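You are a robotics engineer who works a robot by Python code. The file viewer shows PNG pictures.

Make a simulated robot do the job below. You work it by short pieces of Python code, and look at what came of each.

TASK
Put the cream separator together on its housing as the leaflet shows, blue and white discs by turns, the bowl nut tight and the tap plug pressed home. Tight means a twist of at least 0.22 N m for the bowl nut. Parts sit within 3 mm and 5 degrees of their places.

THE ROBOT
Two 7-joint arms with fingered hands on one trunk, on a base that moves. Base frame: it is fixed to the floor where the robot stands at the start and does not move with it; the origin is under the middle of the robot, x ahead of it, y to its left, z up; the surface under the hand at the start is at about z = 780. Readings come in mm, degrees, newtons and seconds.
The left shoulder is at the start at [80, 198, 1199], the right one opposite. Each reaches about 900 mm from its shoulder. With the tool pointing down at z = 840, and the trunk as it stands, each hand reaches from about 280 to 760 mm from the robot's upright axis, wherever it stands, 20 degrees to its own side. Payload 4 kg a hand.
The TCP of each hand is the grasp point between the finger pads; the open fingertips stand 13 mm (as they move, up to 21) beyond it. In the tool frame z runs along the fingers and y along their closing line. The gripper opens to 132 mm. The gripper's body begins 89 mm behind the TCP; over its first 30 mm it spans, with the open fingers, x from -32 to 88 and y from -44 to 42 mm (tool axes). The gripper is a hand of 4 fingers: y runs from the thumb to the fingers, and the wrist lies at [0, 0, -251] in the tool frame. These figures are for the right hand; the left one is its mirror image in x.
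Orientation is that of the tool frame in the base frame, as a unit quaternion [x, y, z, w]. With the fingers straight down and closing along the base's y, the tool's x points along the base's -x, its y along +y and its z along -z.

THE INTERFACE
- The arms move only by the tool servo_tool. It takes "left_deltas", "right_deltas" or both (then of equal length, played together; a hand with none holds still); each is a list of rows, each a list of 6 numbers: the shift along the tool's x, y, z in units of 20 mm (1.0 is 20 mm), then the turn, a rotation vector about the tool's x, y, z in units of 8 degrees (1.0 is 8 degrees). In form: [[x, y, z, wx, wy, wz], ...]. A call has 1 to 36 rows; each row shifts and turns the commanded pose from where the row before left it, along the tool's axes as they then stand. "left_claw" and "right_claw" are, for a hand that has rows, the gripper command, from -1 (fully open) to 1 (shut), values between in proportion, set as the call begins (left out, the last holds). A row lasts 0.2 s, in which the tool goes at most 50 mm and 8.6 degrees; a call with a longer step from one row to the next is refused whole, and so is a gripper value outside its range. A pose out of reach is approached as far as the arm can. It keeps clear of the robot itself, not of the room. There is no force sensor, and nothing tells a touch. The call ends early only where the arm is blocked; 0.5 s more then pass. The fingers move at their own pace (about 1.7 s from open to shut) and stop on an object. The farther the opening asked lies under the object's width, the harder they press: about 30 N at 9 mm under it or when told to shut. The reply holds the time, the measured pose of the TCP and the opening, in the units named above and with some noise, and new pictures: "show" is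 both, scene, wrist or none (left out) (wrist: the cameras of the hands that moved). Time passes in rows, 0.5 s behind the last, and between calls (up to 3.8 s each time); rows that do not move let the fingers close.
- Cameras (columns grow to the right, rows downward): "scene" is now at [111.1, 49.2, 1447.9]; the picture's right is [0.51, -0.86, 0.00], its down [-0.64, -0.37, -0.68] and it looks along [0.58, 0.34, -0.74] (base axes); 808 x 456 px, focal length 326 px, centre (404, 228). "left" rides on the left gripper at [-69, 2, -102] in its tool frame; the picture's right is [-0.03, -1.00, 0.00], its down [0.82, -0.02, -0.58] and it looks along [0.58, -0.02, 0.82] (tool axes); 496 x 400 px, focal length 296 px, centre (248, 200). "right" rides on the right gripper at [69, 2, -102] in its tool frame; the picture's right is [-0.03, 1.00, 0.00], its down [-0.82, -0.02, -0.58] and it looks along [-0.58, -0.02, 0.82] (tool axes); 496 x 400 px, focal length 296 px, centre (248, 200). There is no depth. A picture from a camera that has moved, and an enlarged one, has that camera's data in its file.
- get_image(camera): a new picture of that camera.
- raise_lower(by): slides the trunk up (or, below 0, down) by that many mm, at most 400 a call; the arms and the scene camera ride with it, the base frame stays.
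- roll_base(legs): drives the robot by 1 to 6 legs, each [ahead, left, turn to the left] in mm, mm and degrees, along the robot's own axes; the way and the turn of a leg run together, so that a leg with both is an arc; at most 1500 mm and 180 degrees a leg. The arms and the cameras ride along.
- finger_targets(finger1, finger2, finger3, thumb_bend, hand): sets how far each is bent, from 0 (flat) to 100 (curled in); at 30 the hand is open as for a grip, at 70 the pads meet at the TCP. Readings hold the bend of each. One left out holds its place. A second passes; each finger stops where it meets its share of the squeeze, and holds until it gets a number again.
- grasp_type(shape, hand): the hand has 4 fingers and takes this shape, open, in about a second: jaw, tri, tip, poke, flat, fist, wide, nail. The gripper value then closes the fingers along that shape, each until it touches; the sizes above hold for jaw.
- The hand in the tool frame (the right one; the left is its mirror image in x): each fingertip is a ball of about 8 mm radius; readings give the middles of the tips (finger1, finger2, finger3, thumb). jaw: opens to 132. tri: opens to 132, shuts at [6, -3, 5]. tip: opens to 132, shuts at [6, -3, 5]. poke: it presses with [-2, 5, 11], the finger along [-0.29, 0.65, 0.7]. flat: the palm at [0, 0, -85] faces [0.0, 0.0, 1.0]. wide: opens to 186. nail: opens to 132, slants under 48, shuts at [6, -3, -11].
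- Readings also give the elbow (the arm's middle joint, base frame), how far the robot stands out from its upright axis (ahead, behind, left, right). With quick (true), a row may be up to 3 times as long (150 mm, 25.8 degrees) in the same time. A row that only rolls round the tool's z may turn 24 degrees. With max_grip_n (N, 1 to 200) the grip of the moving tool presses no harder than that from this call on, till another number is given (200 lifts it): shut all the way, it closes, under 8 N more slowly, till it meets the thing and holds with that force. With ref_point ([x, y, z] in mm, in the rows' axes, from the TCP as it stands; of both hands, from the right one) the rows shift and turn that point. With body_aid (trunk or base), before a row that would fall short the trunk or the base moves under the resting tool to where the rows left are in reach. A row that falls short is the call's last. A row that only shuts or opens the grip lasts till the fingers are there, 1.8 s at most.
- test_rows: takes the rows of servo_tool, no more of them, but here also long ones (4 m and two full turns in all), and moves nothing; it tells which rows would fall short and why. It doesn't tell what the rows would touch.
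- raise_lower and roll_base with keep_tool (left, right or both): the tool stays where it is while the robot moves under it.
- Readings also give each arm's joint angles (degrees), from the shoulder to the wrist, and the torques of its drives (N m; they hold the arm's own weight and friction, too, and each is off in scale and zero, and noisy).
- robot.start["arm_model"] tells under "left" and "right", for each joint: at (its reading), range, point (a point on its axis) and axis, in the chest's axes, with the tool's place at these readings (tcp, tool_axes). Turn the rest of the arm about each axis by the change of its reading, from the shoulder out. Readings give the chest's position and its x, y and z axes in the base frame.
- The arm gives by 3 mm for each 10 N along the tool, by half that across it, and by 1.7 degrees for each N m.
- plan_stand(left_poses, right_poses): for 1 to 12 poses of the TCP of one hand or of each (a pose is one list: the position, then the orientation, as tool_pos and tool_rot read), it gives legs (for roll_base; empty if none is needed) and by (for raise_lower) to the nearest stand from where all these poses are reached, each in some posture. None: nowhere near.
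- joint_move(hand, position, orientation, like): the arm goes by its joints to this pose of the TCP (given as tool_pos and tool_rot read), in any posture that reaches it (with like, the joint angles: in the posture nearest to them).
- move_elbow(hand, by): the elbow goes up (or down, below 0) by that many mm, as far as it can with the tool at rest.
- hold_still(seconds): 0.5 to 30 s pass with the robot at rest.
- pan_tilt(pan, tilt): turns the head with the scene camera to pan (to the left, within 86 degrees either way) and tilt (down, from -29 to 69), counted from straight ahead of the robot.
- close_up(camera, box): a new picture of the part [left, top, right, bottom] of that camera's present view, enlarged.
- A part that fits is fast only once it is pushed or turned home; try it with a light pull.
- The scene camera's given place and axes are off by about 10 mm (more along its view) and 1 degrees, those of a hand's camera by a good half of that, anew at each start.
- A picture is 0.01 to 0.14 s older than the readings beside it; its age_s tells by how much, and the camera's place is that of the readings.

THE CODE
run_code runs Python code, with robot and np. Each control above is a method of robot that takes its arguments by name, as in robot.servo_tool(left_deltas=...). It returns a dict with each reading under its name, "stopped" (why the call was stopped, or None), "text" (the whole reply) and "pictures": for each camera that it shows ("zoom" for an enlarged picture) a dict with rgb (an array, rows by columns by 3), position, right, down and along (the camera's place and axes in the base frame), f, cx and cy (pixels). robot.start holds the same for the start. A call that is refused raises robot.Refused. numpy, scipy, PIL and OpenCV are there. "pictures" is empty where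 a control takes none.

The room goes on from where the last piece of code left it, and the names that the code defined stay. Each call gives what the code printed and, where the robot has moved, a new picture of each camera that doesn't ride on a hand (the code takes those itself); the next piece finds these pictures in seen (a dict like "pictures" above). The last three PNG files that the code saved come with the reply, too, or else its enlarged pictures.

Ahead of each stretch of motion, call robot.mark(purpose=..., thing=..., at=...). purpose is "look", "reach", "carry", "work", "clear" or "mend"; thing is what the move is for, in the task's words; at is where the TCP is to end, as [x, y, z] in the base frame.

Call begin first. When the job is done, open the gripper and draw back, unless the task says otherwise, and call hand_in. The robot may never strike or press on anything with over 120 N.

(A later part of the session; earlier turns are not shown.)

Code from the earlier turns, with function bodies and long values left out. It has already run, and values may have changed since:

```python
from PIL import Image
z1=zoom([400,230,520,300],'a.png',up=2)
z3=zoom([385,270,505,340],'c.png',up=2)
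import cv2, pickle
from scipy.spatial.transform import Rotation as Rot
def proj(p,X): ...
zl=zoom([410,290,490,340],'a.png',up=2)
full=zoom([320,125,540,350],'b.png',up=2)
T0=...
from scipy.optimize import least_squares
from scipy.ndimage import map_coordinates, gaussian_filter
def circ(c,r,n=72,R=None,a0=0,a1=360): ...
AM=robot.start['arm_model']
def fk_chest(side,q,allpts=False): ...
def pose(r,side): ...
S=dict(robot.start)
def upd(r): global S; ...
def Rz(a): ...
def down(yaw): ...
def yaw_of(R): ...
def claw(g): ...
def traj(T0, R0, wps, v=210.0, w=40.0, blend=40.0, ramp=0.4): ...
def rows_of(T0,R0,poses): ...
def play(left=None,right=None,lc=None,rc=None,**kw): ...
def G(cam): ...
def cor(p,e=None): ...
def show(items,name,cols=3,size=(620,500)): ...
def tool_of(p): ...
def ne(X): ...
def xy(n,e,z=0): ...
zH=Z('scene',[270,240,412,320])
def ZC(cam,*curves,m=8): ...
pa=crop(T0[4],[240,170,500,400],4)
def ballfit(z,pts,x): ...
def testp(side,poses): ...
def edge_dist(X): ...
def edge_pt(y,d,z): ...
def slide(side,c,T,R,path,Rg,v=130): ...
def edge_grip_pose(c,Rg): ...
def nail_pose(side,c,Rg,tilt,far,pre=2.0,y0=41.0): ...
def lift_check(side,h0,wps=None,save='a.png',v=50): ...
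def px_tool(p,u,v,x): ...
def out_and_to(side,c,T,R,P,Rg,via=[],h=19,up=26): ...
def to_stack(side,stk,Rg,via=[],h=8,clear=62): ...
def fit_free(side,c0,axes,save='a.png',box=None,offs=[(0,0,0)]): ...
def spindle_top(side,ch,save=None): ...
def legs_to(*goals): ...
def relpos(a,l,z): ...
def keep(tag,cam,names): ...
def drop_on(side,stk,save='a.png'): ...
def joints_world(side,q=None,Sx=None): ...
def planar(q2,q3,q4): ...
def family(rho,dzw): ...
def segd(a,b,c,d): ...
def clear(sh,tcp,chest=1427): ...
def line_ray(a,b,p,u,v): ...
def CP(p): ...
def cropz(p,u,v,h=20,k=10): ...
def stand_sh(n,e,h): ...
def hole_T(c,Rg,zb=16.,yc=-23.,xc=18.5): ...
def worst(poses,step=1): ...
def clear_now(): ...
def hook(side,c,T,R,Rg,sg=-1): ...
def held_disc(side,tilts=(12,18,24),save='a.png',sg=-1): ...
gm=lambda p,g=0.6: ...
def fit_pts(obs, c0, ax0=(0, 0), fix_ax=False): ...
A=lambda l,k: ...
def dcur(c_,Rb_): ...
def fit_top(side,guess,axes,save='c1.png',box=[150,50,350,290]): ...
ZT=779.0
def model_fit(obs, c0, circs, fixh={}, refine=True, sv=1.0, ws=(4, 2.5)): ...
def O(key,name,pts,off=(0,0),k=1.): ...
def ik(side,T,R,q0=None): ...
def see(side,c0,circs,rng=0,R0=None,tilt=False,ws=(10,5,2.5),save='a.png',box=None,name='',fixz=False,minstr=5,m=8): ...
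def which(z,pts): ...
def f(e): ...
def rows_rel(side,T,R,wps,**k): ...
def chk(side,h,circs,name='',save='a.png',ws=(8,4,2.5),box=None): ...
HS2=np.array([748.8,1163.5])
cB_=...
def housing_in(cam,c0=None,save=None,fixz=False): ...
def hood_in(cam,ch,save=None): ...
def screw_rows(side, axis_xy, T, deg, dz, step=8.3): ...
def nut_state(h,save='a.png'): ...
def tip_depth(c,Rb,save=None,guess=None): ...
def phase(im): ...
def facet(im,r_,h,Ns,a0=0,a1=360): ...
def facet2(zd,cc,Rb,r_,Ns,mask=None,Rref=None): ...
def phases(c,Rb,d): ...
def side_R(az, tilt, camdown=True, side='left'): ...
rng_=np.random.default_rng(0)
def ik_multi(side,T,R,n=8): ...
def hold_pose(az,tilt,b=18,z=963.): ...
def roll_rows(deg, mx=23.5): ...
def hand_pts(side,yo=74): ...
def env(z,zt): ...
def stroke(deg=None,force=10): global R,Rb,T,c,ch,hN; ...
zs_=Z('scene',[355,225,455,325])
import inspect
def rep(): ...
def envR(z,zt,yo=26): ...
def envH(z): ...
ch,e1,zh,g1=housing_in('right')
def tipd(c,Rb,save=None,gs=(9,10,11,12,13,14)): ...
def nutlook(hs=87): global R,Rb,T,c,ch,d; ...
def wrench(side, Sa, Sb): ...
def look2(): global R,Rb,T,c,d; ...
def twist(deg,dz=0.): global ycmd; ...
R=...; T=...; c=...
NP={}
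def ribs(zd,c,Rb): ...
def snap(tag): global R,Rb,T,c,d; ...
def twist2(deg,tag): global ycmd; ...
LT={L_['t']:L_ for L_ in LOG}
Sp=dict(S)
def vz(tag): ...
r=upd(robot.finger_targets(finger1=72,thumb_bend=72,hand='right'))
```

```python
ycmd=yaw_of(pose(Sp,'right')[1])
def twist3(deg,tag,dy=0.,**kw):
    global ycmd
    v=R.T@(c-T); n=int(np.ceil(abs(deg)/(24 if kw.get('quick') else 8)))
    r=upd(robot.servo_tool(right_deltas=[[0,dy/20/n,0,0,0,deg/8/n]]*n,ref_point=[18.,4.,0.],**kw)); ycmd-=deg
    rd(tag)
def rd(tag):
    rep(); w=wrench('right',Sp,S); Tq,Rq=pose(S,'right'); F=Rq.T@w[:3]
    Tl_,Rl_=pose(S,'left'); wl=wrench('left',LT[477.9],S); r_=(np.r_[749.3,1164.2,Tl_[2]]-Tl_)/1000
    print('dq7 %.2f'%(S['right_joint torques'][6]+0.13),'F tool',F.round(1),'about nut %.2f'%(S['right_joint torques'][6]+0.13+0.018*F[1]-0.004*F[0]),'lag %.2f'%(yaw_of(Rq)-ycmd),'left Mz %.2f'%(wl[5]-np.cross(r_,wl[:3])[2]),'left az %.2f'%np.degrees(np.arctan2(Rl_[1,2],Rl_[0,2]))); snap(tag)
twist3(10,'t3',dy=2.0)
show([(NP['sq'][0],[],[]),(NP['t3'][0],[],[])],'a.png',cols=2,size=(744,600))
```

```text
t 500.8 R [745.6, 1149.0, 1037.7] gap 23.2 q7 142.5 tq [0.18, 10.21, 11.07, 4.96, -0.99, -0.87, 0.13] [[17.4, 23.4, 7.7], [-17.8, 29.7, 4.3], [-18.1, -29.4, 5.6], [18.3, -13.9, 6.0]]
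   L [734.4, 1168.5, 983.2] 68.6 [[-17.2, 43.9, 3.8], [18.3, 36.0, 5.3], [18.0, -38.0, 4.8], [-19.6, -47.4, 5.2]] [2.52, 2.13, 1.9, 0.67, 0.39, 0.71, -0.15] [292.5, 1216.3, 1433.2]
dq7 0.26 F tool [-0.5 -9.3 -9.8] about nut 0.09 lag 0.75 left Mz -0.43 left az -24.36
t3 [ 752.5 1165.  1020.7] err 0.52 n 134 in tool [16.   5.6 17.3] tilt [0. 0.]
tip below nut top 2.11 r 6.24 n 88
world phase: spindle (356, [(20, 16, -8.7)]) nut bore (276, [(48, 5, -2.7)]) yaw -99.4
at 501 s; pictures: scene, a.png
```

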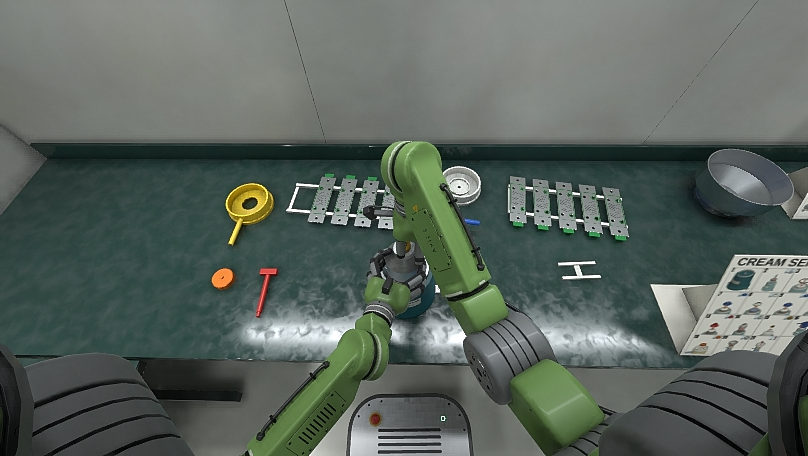

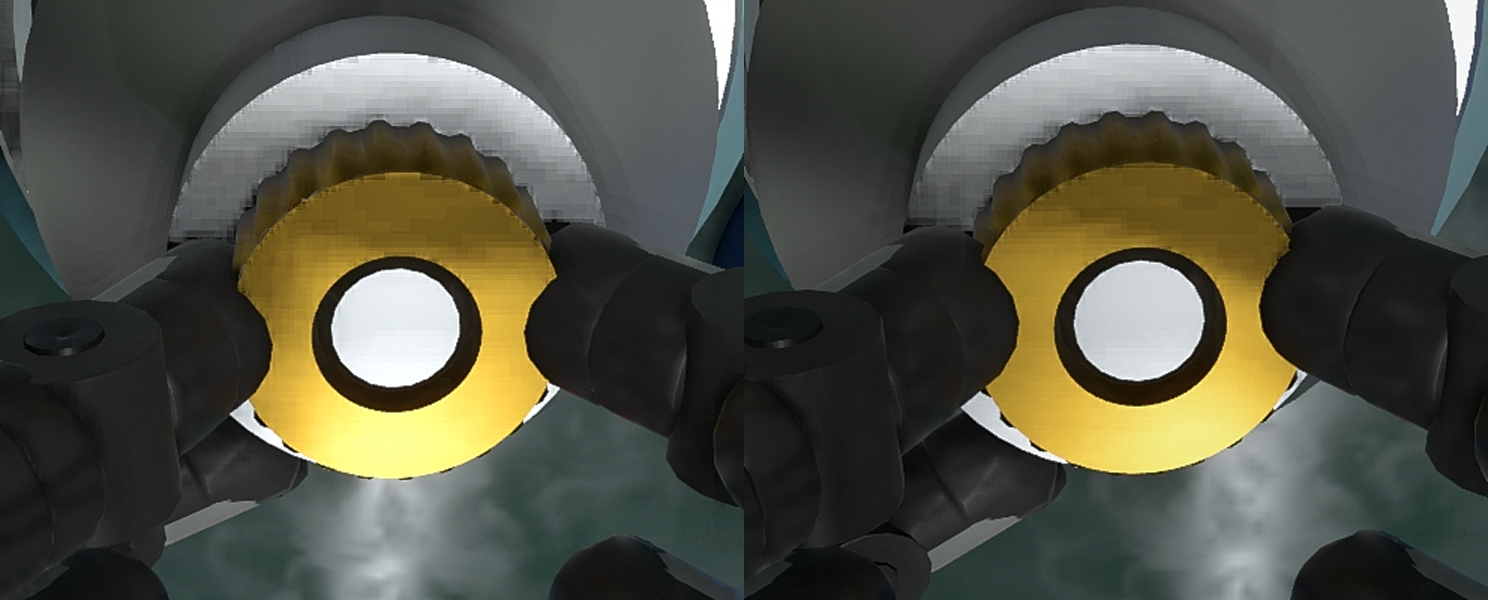

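```python
twist3(22,'t4',dy=-3.5,quick=True)
show([(NP['t3'][0],[],[]),(NP['t4'][0],[],[])],'a.png',cols=2,size=(744,600))
show([(G('left'),[],[]),(G('right'),[],[])],'b.png',cols=2,size=(744,600))
```

```text
t 505.8 R [744.8, 1154.6, 1043.0] gap 1.8 q7 161.3 tq [-1.9, -5.66, 1.54, -1.76, 0.14, 1.44, 0.03] [[18.2, 13.4, 5.2], [-17.8, 29.7, 4.3], [-18.1, -29.4, 5.6], [18.0, -3.7, 2.8]]
   L [732.2, 1170.8, 988.1] 62.1 [[-18.3, 44.3, 4.1], [18.3, 29.7, 4.8], [18.3, -29.3, 2.8], [-19.0, -43.2, 3.9]] [4.36, 0.39, -0.69, -3.21, 0.76, 1.55, -0.46] [294.9, 1217.6, 1434.3]
dq7 0.16 F tool [ 13.   11.4 -24.2] about nut 0.31 lag 1.06 left Mz 0.70 left az -24.65
t4 [ 747.3 1164.3 1018.3] err 0.14 n 83 in tool [ 6.7 -1.8 24.8] tilt [0. 0.]
Traceback (most recent call last):
  File "code247", line 6, in twist3
    rd(tag)
    ~~^^^^^
  File "code247", line 10, in rd
    print('dq7 %.2f'%(S['right_joint torques'][6]+0.13),'F tool',F.round(1),'about nut %.2f'%(S['right_joint torques'][6]+0.13+0.018*F[1]-0.004*F[0]),'lag %.2f'%(yaw_of(Rq)-ycmd),'left Mz %.2f'%(wl[5]-np.cross(r_,wl[:3])[2]),'left az %.2f'%np.degrees(np.arctan2(Rl_[1,2],Rl_[0,2]))); snap(tag)
                                                                                                                                                                                                                                                                                            ~~~~^^^^^
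  File "code241", line 4, in snap
    d=tipd(c,Rb,None,gs=(10,10.5,11)); phases(c,Rb,d)
  File "code221", line 12, in tipd
    print('tip below nut top %.2f'%(12-best[1][0]),'r %.2f n %d'%(best[1][3],best[0])); return 12-best[1][0]
                                       ~~~~^^^
TypeError: 'NoneType' object is not subscriptable
at 506 s; pictures: scene, 1493_zoom.png, 1495_zoom.png
```

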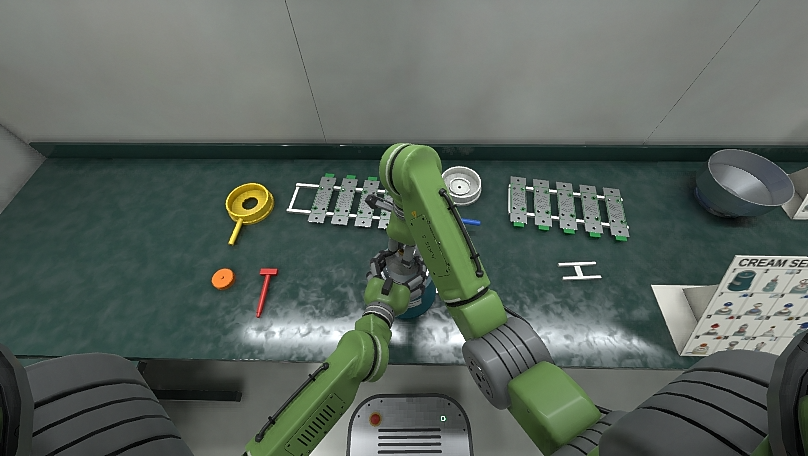

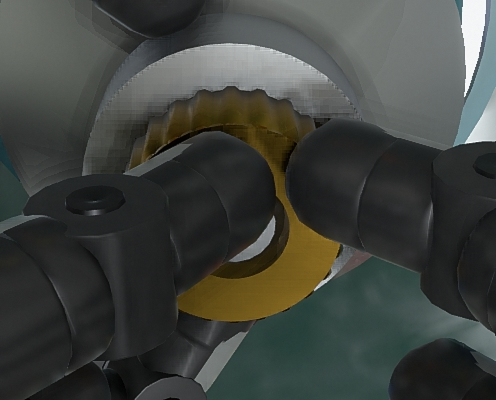

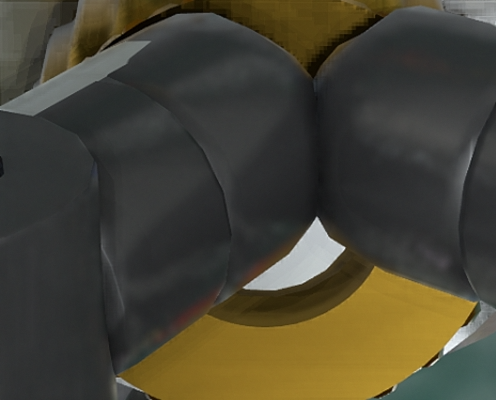

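```python
robot.mark(purpose='clear',thing='bowl nut',at=[749.,1164.,1050.])
Ts,Rs=pose(S,'right')
r=play(right=[[0,0,-6/20,0,0,0],[4/20,0,-6/20,0,0,0],[7/20,0,-3/20,0,0,0],[7/20,0,0,0,0,0]],rc=claw(40))
rep(); nutlook(87.3); snap('rel')
hood_in('right',ch,save='b.png')
show([(G('left'),[],[]),(G('right'),[],[])],'c1.png',cols=2,size=(744,600))
```

```text
t 507.7 R [748.8, 1166.2, 1048.2] gap 40.0 q7 161.0 tq [-2.14, 13.49, 16.75, 7.58, -0.04, 0.15, -0.15] [[17.5, 27.8, 4.2], [-17.5, 28.3, 5.2], [-18.3, -28.3, 5.6], [18.7, -28.4, 4.3]]
   L [736.3, 1170.8, 979.7] 69.0 [[-18.0, 45.5, 4.2], [17.8, 38.8, 4.9], [18.5, -37.7, 5.3], [-18.7, -44.7, 5.3]] [2.64, 3.16, 2.67, 1.71, 0.0, 0.27, -0.53] [298.6, 1214.4, 1433.6]
nut [ 748.5 1164.2 1020.8] err 0.18 n 169 in tool [-2.7  1.8 27. ] tilt [0. 0.]
housing [ 748.1 1164.6  933.6] TCP over housing [  0.    3.  114.2]
tip below nut top 1.65 r 6.27 n 90
world phase: spindle (500, [(20, 31, -6.8)]) nut bore (500, [(48, 7, -0.6)]) yaw -121.8
rel [ 748.5 1164.2 1020.8] err 0.17 n 166 in tool [-2.7  1.8 27. ] tilt [0. 0.]
tip below nut top 1.70 r 6.27 n 90
world phase: spindle (500, [(20, 31, -6.7)]) nut bore (500, [(48, 6, -0.6)]) yaw -121.8
hood [ 748.  1163.8  934.6] 0.38 200
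at 508 s; pictures: scene, a.png, b.png, c1.png
```

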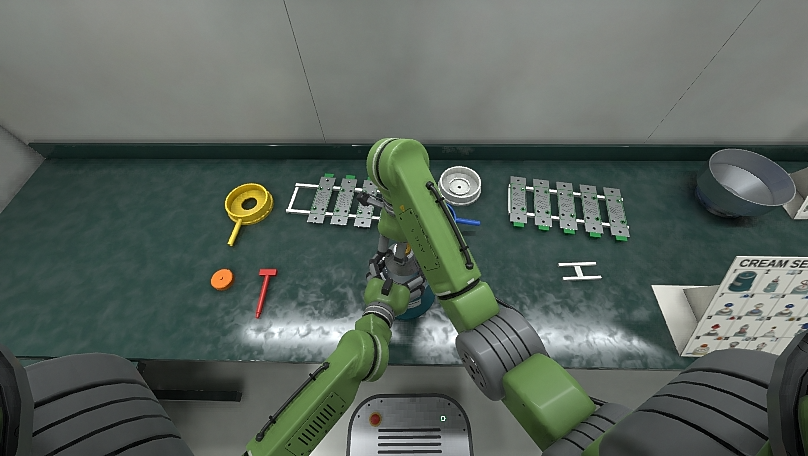

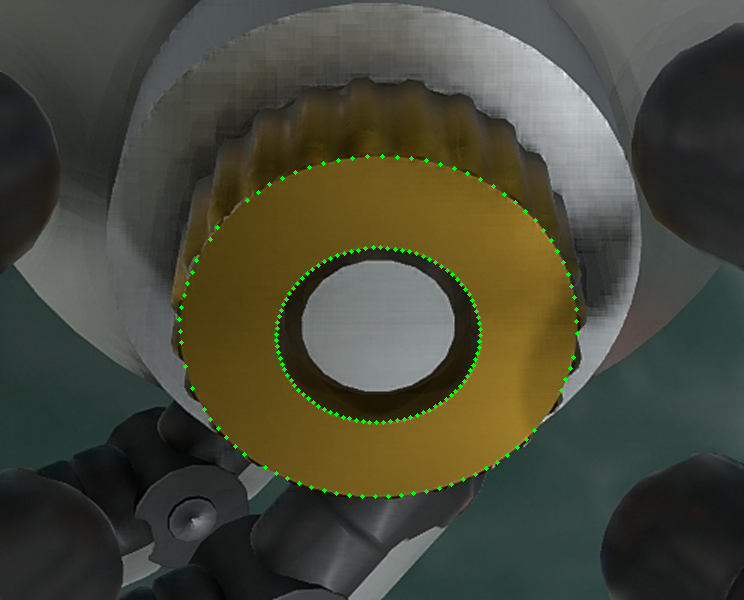

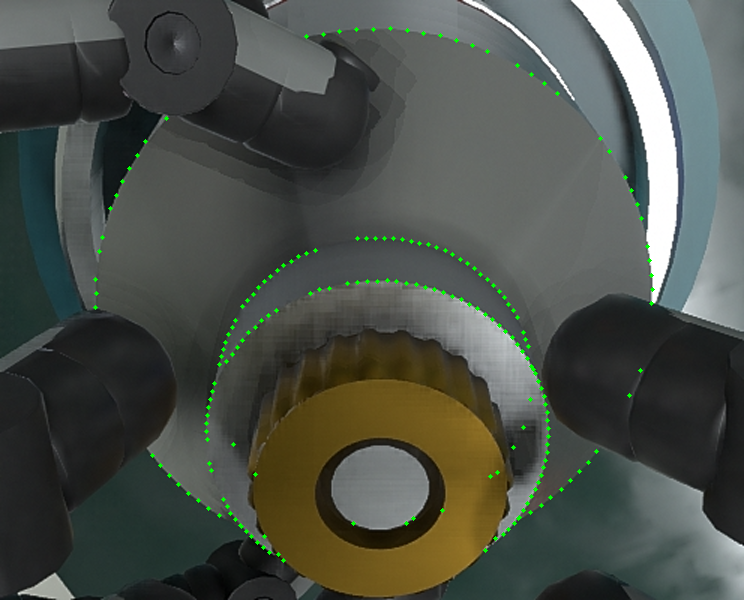

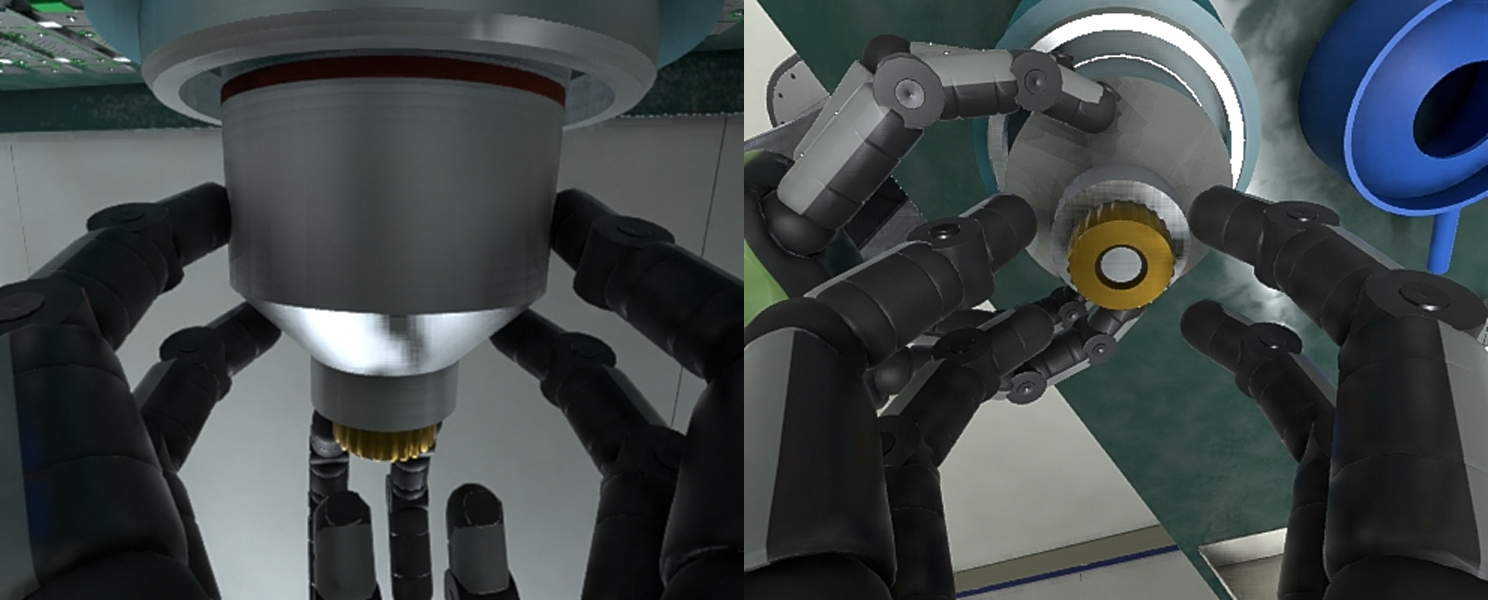

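```python
def ribph(zd,c):
    q=cor(zd); a0=np.arctan2(*(q['position']-c)[[1,0]]); A=a0+np.radians(np.linspace(-42,42,240)); rs=np.linspace(14.2,19.2,60)
    X=np.array([[c+[r_*np.cos(a),r_*np.sin(a),-2.] for a in A] for r_ in rs]); uv=proj(q,X)
    im=np.stack([map_coordinates(zd['rgb'][...,k].astype(float),[uv[...,1]-.5,uv[...,0]-.5],order=1) for k in range(3)],-1)
    g=gaussian_filter(im.sum(2),(1.2,0.8)); e=rs[np.argmax(np.abs(np.gradient(g,axis=0))[6:-6],0)+6]
    t=A-a0; best=None
    B=np.c_[np.ones_like(t),t,t*t,np.cos(24*A),np.sin(24*A)]
    s=least_squares(lambda w:B@w-e,[16.5,0,0,0,0],loss='cauchy',f_scale=0.1); w=s.x
    return np.degrees(np.arctan2(w[4],w[3]))/24,np.hypot(w[3],w[4]),im[::-1].astype(np.uint8)
ims=[]
for k,(zd,cc) in NP.items():
    ph,am,im=ribph(zd,cc); print(k,'rib phase %.1f amp %.2f'%(ph,am)); ims.append(cv2.resize(im,None,fx=3,fy=1.2))
Image.fromarray(np.vstack(ims)).save('a.png')
```

```text
free rib phase 3.0 amp 0.33
pinch rib phase 3.0 amp 0.32
t1 rib phase 2.4 amp 0.37
t2 rib phase 2.0 amp 0.37
p0 rib phase 2.7 amp 0.38
p1 rib phase 2.8 amp 0.38
p2 rib phase 2.8 amp 0.38
d rib phase 2.9 amp 0.37
sq rib phase 4.8 amp 0.38
t3 rib phase -1.3 amp 0.37
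t4 rib phase -2.7 amp 0.35
rel rib phase 1.1 amp 0.33
at 508 s; pictures: a.png
```

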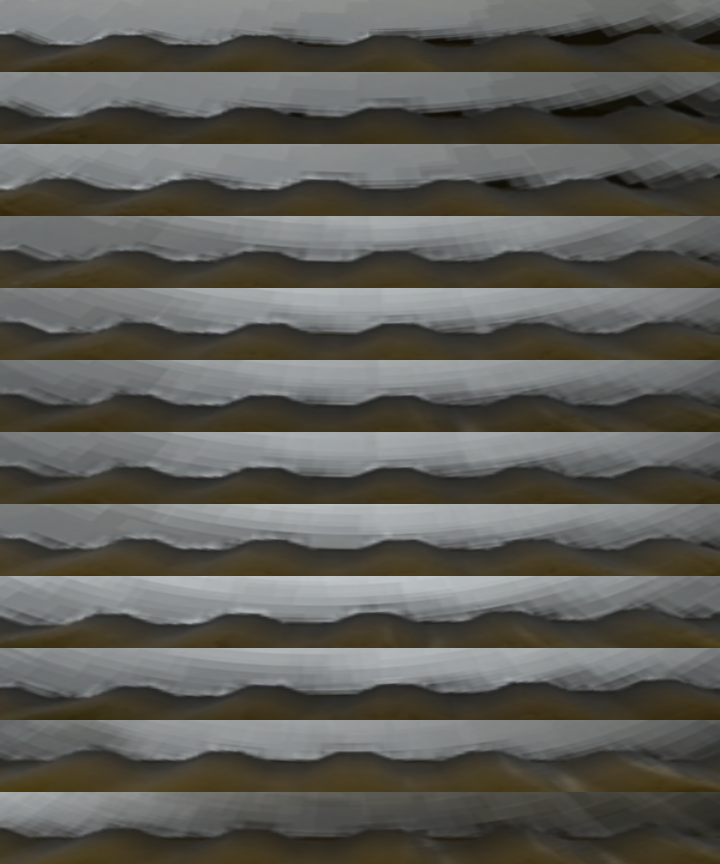

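```python
for k,v in list(globals().items()):
    if isinstance(v,dict) and 'rgb' in v and 'position' in v and np.linalg.norm(np.array(v['position'])[:2]-[111,49])<400: print(k,v['rgb'].shape,round(v['f']),np.round(v['position']))
    if isinstance(v,list) and len(v) and isinstance(v[0],dict) and 'rgb' in v[0]: print('list',k,len(v),[(round(x['f']),np.round(x['position']).tolist()) for x in v if isinstance(x,dict) and 'f' in x][:8])
import os; print(sorted(os.listdir('.'))[-30:], len(os.listdir('.')))
Image.fromarray(cv2.resize(zl['rgb'],None,fx=2,fy=2,interpolation=cv2.INTER_CUBIC)).save('a.png') if isinstance(zl,dict) else None
```

```text
z1 (456, 808, 3) 2122 [ 111.   49. 1448.]
z3 (456, 808, 3) 2122 [ 111.   49. 1448.]
zl (456, 808, 3) 2971 [ 111.   49. 1448.]
full (456, 808, 3) 660 [ 111.   49. 1448.]
list T0 6 [(1950, [111.0, 49.0, 1448.0]), (1950, [111.0, 49.0, 1448.0]), (1950, [111.0, 49.0, 1448.0]), (1950, [111.0, 49.0, 1448.0]), (1950, [111.0, 49.0, 1448.0]), (1950, [111.0, 49.0, 1448.0])]
P2 (456, 808, 3) 326 [  75.   96. 1468.]
zA (456, 808, 3) 1950 [  75.   96. 1468.]
zB (456, 808, 3) 1950 [  75.   96. 1468.]
list T3 4 [(1415, [164.0, 127.0, 1566.0]), (1950, [164.0, 127.0, 1566.0]), (1950, [164.0, 127.0, 1566.0]), (1950, [164.0, 127.0, 1566.0])]
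P3 (456, 808, 3) 326 [ 164.  127. 1566.]
P4 (456, 808, 3) 326 [ 221.  142. 1678.]
list T4 4 [(1950, [221.0, 142.0, 1678.0]), (1950, [221.0, 142.0, 1678.0]), (1950, [221.0, 142.0, 1678.0]), (1950, [221.0, 142.0, 1678.0])]
pa (920, 1040, 3) 7798 [ 111.   49. 1448.]
zf2 (875, 875, 3) 9902 [ 164.  127. 1566.]
['.link', '.mark', '.new', '.shown', 'a.png', 'b.png', 'c.png', 'c1.png', 'c2.png', 'c3.png', 'left.png', 'now.json', 'pics', 'printed.txt', 'r0.png', 'right.png'] 16
at 508 s; pictures: a.png
```

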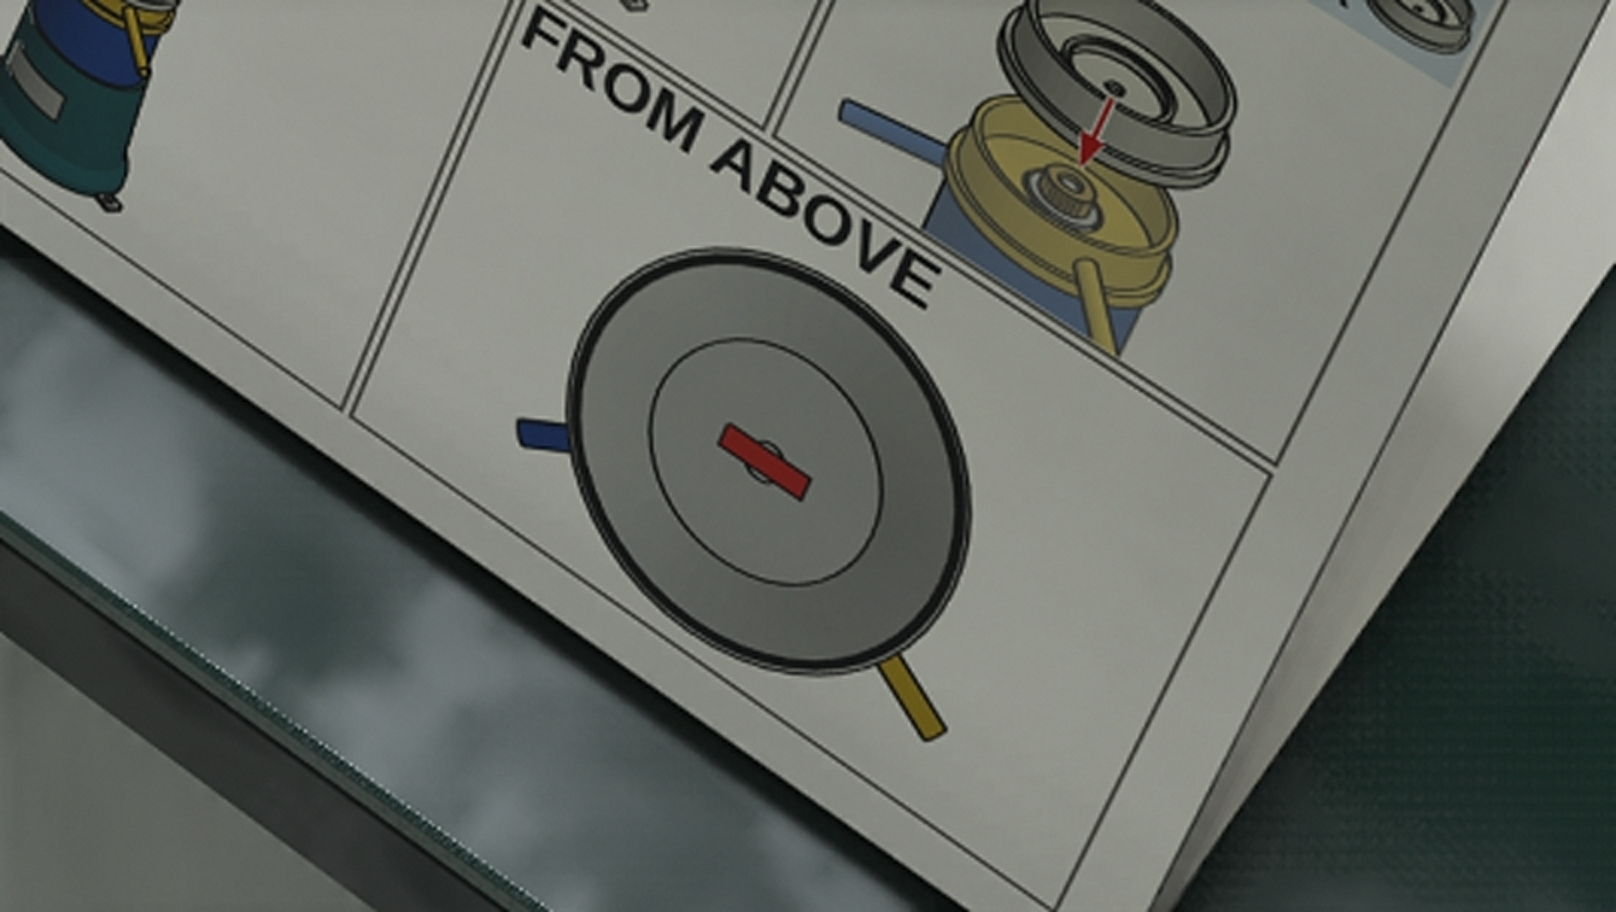

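```python
im2=cv2.resize(zl['rgb'],None,fx=2,fy=2,interpolation=cv2.INTER_CUBIC)
src=np.float32([[525,-3],[1272,476],[1055,910],[351,416]])
def rect(W,H): return cv2.getPerspectiveTransform(src,np.float32([[0,0],[W,0],[W,H],[0,H]]))
M=rect(900,500); out=cv2.warpPerspective(im2,M,(900,500))
g=out.astype(float); dark=(g.sum(2)<150); ys,xs=np.nonzero(dark[60:,100:800]); 
pts=np.c_[xs+100,ys+60]; cx,cy=450,270; rr=np.hypot(pts[:,0]-cx,(pts[:,1]-cy)); sel=pts[(rr>170)&(rr<240)]
el=cv2.fitEllipse(sel.astype(np.float32)); print(el)
k=np.ptp(sel[:,0])/np.ptp(sel[:,1]); 
a_,b_=el[1]; th=np.radians(el[2]); wx=np.hypot(a_*np.cos(th),b_*np.sin(th)); wy=np.hypot(a_*np.sin(th),b_*np.cos(th)); k=wx/wy; print(k)
M=rect(900,500*k); out=cv2.warpPerspective(im2,M,(900,int(500*k))); g=out.astype(float)
C0=np.array([el[0][0],el[0][1]*k])
for nm,m in (('blue',(g[...,2]>g[...,0]+30)),('yellow',(g[...,0]>g[...,2]+50)&(g[...,1]>g[...,2]+40)),('red',(g[...,0]>g[...,1]+45))):
    ys,xs=np.nonzero(m); P=np.c_[xs,ys]-C0; u_=np.linalg.svd(P-P.mean(0),full_matrices=False)[2][0]
    print(nm,len(P),'centroid',P.mean(0).round(1),'angle %.1f'%np.degrees(np.arctan2(-P.mean(0)[1],P.mean(0)[0])),'axis %.1f'%np.degrees(np.arctan(-u_[1]/u_[0])),'rmax',np.linalg.norm(P,axis=1).max()/(wx/2)*113.6)
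Image.fromarray(out).save('a.png')
Image.fromarray(cv2.resize(gm(full,0.7)['rgb'],None,fx=2.2,fy=2.2,interpolation=cv2.INTER_CUBIC)).save('b.png')
Image.fromarray(gm(pa,0.7)['rgb']).save('c.png')
```

```text
((438.064453125, 278.4727783203125), (388.0967102050781, 447.4769287109375), 90.15728759765625)
1.153001155936443
blue 1363 centroid [-228.5  130.8] angle -150.2 axis 29.8 rmax 148.25710797304052
yellow 1980 centroid [240.2 139.2] angle -30.1 axis -30.5 rmax 162.8809066906872
red 2385 centroid [-0.7 -1. ] angle 122.5 axis -0.5 rmax 25.432034720766296
at 508 s; pictures: a.png, b.png, c.png
```

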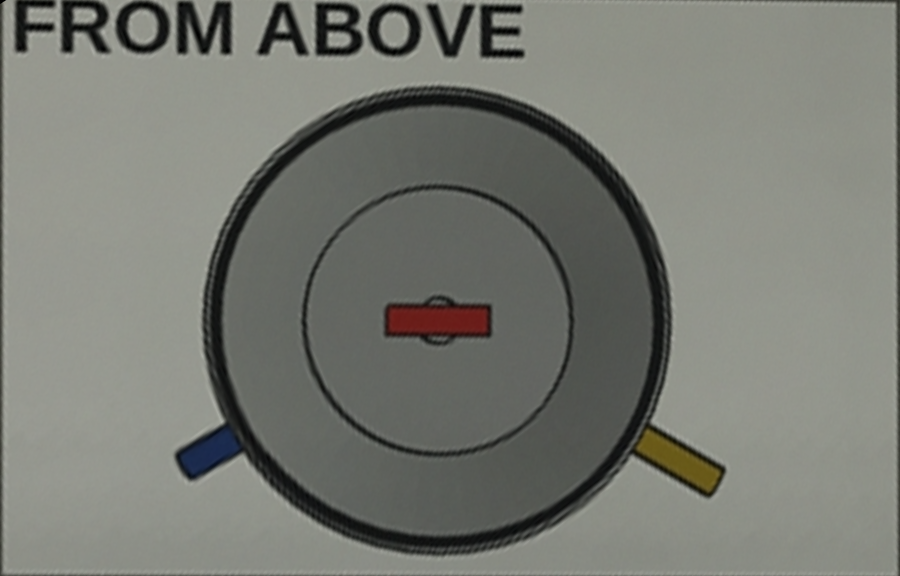

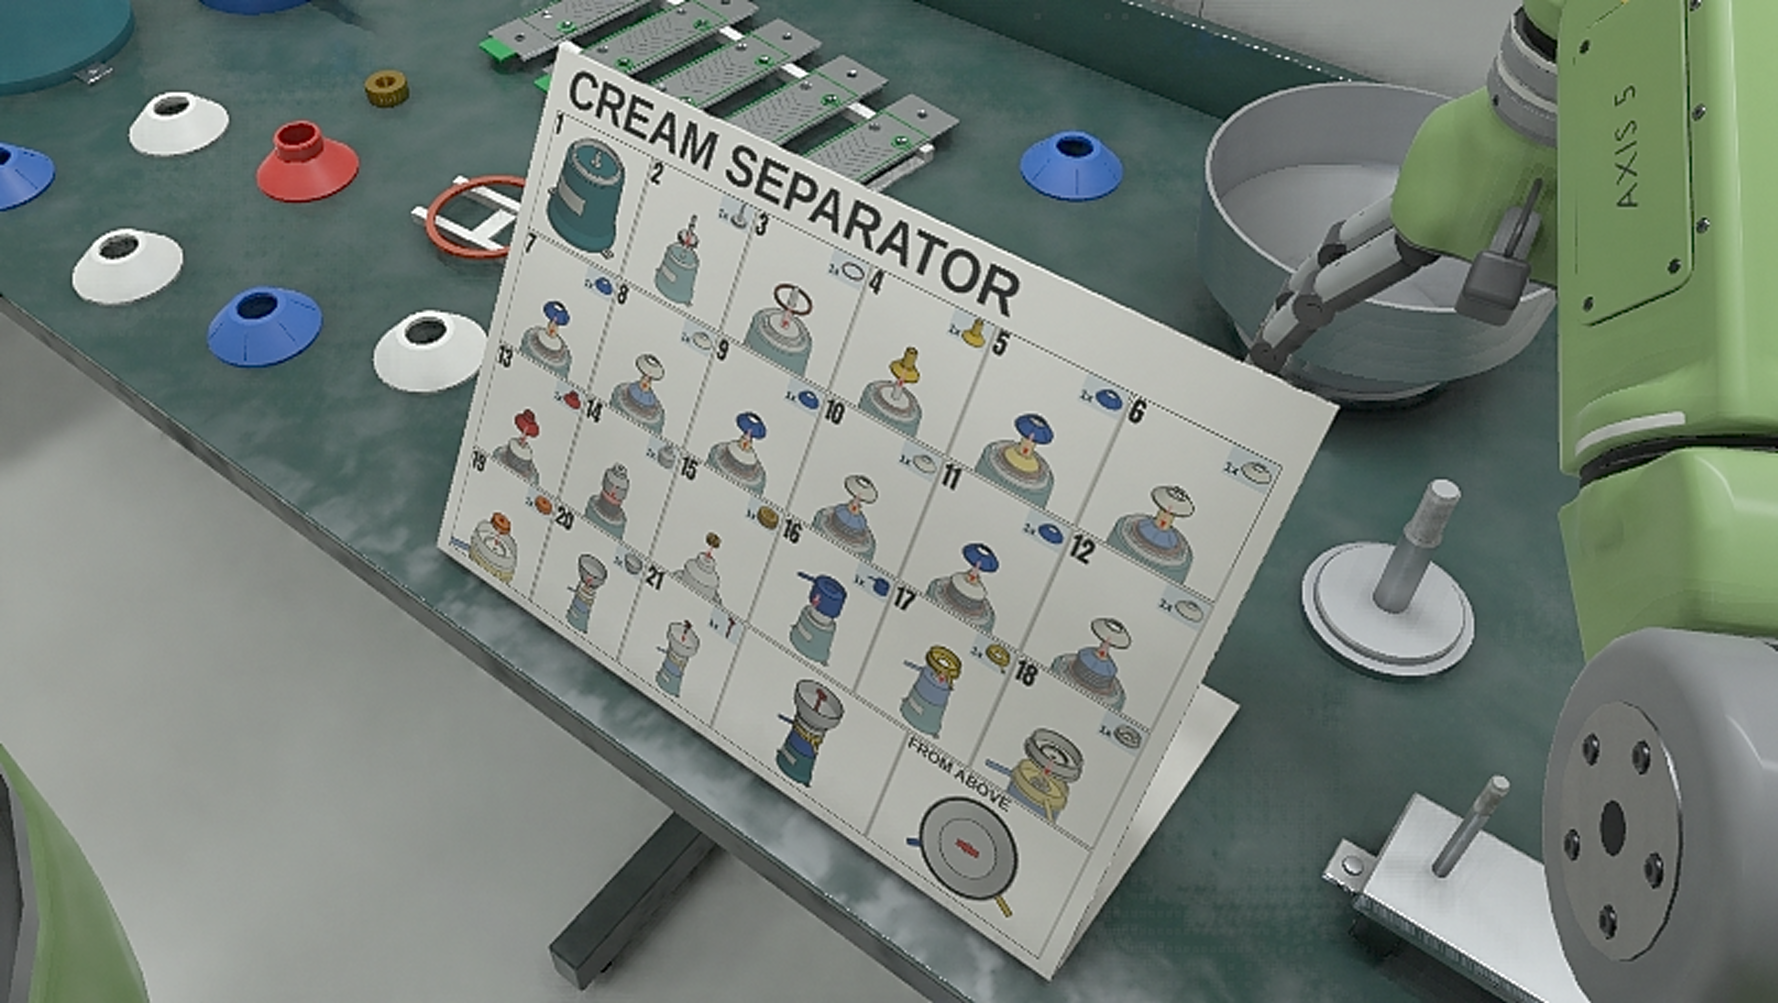

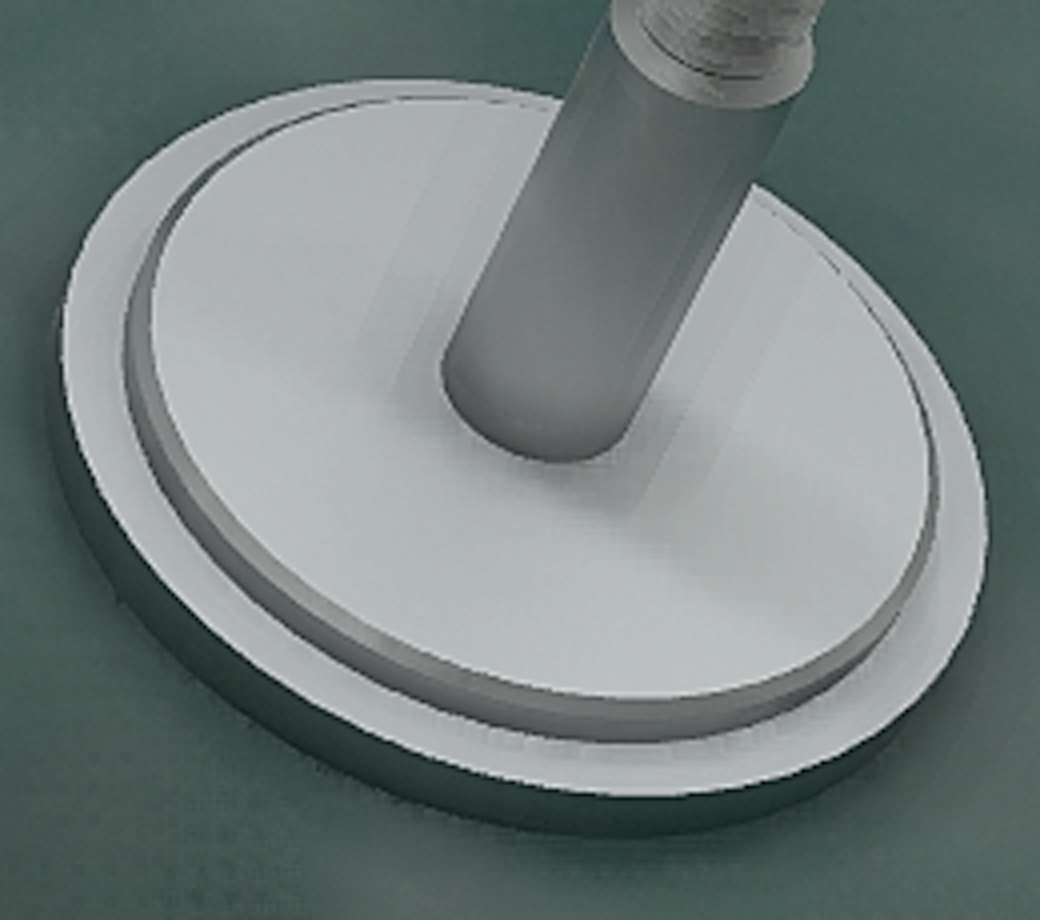

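```python
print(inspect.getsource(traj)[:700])
def mkS(n,e,h,z):
    X=xy(n,e); return {'chest position':[X[0]+3,X[1],z],'chest axes':Rz(h-6.3).T.tolist()}
def ikS(side,T,R,Sx,q0=None,tries=4):
    C=np.array(Sx['chest axes']).T; Tc=C.T@(np.array(T)-Sx['chest position']); Rc=C.T@R; rg=np.array(AM[side]['range'],float); mid=rg.mean(1); half=np.ptp(rg,axis=1)/2; best=None
    for i in range(tries):
        q_=np.clip(np.array(S[side+'_joint angles'] if q0 is None else q0,float),rg[:,0]+.1,rg[:,1]-.1) if i==0 else mid+half*rng_.uniform(-.8,.8,7)
        def f(q):
            t,r_=fk_chest(side,q); return np.r_[t-Tc,Rot.from_matrix(r_@Rc.T).as_rotvec()*200,((q-mid)/half)**5*0.5]
        s=least_squares(f,q_,bounds=(rg[:,0],rg[:,1]),max_nfev=60); e=np.linalg.norm(s.fun[:6])
        if best is None or e<best[1]-0.3: best=(s.x.round(),round(float(e),1))
        if e<0.5: break
    return best
cBl=np.r_[cB_[:2],ZT]; print(cBl, ne(cBl), ne(HS2))
Tpick=cBl+[0,0,86-20]; Tup=np.r_[HS2,1041+66]; Tpl=np.r_[HS2,920+66]
Ts,Rs=pose(S,'right')
wp=[(Ts+[0,0,30],Rs),(Tpick+[0,0,90],down(-99)),(Tpick,down(-99)),(Tpick+[0,0,120],down(-99)),(np.r_[850,1100,1107],down(0)),(Tup,down(113.7)),(Tpl,down(113.7))]
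r=robot.test_rows(right_deltas=rows_of(Ts,Rs,wp)); print(r['text'][:900])
zs=ZC('scene',circ([*HS2,ZT],135),circ([*HS2,ZT+60],100)); Image.fromarray(cv2.resize(gm(zs)['rgb'],None,fx=1.6,fy=1.6,interpolation=cv2.INTER_CUBIC)).save('a.png')
cand=[]
for k,v in list(globals().items()):
    L_=[(k,v)] if isinstance(v,dict) and 'rgb' in v else [(k+'[%d]'%i,x) for i,x in enumerate(v)] if isinstance(v,list) and len(v) and isinstance(v[0],dict) and 'rgb' in v[0] else []
    for nm,p_ in L_:
        if 'position' not in p_ or p_['position'][2]<1350 or p_['f']<600: continue
        for sg in (1,-1):
            uv=proj(p_,(np.r_[HS2,ZT]+sg*95*np.array([0.11,0.994,0]))[None])[0]; H_,W_=p_['rgb'].shape[:2]
            if 0<uv[0]<W_ and 0<uv[1]<H_: print(nm,sg,uv.round(),round(p_['f']),np.round(p_['position']))
```

```text
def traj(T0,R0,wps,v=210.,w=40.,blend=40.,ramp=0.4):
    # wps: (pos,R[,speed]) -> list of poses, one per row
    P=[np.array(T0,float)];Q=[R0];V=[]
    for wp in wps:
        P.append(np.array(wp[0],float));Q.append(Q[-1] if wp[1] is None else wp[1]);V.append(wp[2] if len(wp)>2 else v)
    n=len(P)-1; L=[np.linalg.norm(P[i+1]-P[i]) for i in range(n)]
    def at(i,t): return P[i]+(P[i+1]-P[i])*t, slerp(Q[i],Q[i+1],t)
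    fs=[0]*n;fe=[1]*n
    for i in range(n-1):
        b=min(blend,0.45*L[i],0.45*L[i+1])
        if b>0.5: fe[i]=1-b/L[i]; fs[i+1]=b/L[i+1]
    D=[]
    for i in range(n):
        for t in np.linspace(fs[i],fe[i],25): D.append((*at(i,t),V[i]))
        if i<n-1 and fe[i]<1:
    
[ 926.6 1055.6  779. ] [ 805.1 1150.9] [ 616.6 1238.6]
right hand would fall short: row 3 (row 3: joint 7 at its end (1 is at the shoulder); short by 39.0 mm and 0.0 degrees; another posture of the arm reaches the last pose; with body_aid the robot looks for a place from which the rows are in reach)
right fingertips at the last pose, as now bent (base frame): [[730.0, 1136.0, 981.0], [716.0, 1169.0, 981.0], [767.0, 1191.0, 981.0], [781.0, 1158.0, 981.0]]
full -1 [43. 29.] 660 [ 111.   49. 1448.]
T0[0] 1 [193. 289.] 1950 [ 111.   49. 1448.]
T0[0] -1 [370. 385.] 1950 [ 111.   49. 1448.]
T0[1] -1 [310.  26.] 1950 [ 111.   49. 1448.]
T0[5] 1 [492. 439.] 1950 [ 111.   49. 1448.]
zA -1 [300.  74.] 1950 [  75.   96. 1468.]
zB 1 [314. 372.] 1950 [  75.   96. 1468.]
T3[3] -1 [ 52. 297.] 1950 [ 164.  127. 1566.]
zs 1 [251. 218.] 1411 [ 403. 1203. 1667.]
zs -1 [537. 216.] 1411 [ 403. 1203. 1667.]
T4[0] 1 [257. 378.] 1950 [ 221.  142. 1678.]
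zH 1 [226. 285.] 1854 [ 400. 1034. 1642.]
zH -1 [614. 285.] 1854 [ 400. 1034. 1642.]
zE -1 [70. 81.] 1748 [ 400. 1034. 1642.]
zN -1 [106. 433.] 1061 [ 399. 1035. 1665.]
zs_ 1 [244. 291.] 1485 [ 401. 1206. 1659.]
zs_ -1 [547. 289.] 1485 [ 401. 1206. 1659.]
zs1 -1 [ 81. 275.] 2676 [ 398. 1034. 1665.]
at 508 s; pictures: scene, a.png
```

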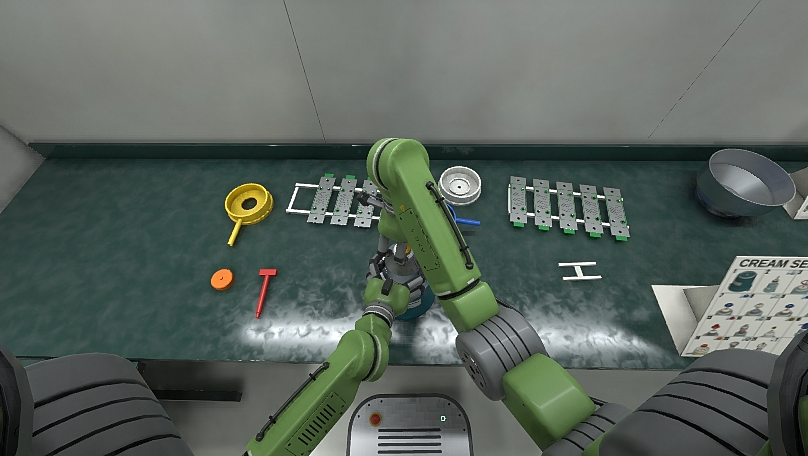

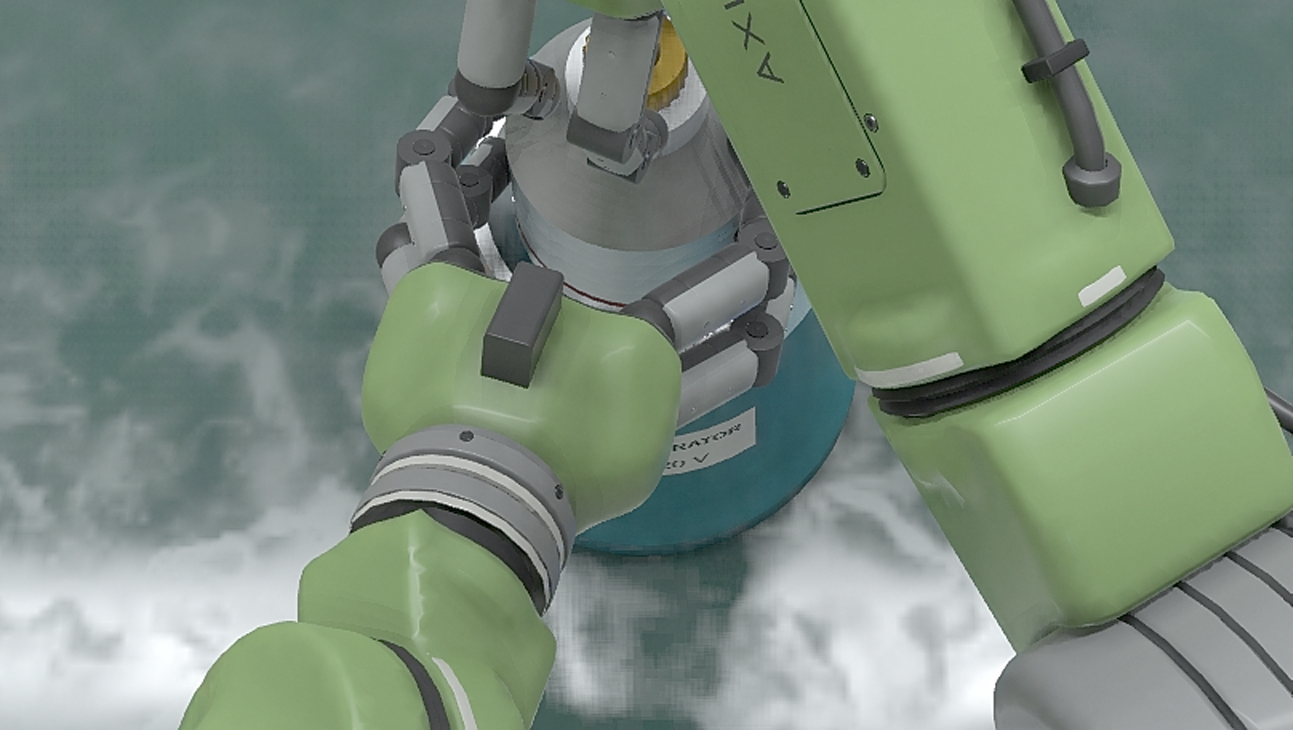

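```python
Image.fromarray(cv2.resize(gm(zH)['rgb'],None,fx=2,fy=2,interpolation=cv2.INTER_CUBIC)).save('a.png')
Image.fromarray(cv2.resize(gm(zs_)['rgb'],None,fx=2,fy=2,interpolation=cv2.INTER_CUBIC)).save('b.png')
# rectify the leaflet's final picture
lf=[p_ for p_ in T0]; 
A=xy(567,538,1044);B=xy(548,118,1044);C_=np.array([414,82,ZT+2.]);D=np.array([468,490,ZT+2.])
W_,H_=1700,1220; uu,vv=np.meshgrid(np.linspace(0,1,W_),np.linspace(0,1,H_)); X=(A*(1-uu[...,None])+B*uu[...,None])*(1-vv[...,None])+(D*(1-uu[...,None])+C_*uu[...,None])*vv[...,None]
out=np.zeros((H_,W_,3),np.uint8)
for p_ in [full,z1,z3,*T0,zl]:
    uv=proj(p_,X).astype(np.float32); m=(uv[...,0]>1)&(uv[...,0]<807)&(uv[...,1]>1)&(uv[...,1]<455)
    w_=cv2.remap(gm(p_,0.7)['rgb'],uv[...,0]-.5,uv[...,1]-.5,cv2.INTER_CUBIC); out[m]=w_[m]
Image.fromarray(out[600:]).save('c.png')
```

```text
at 508 s; pictures: a.png, b.png, c.png
```

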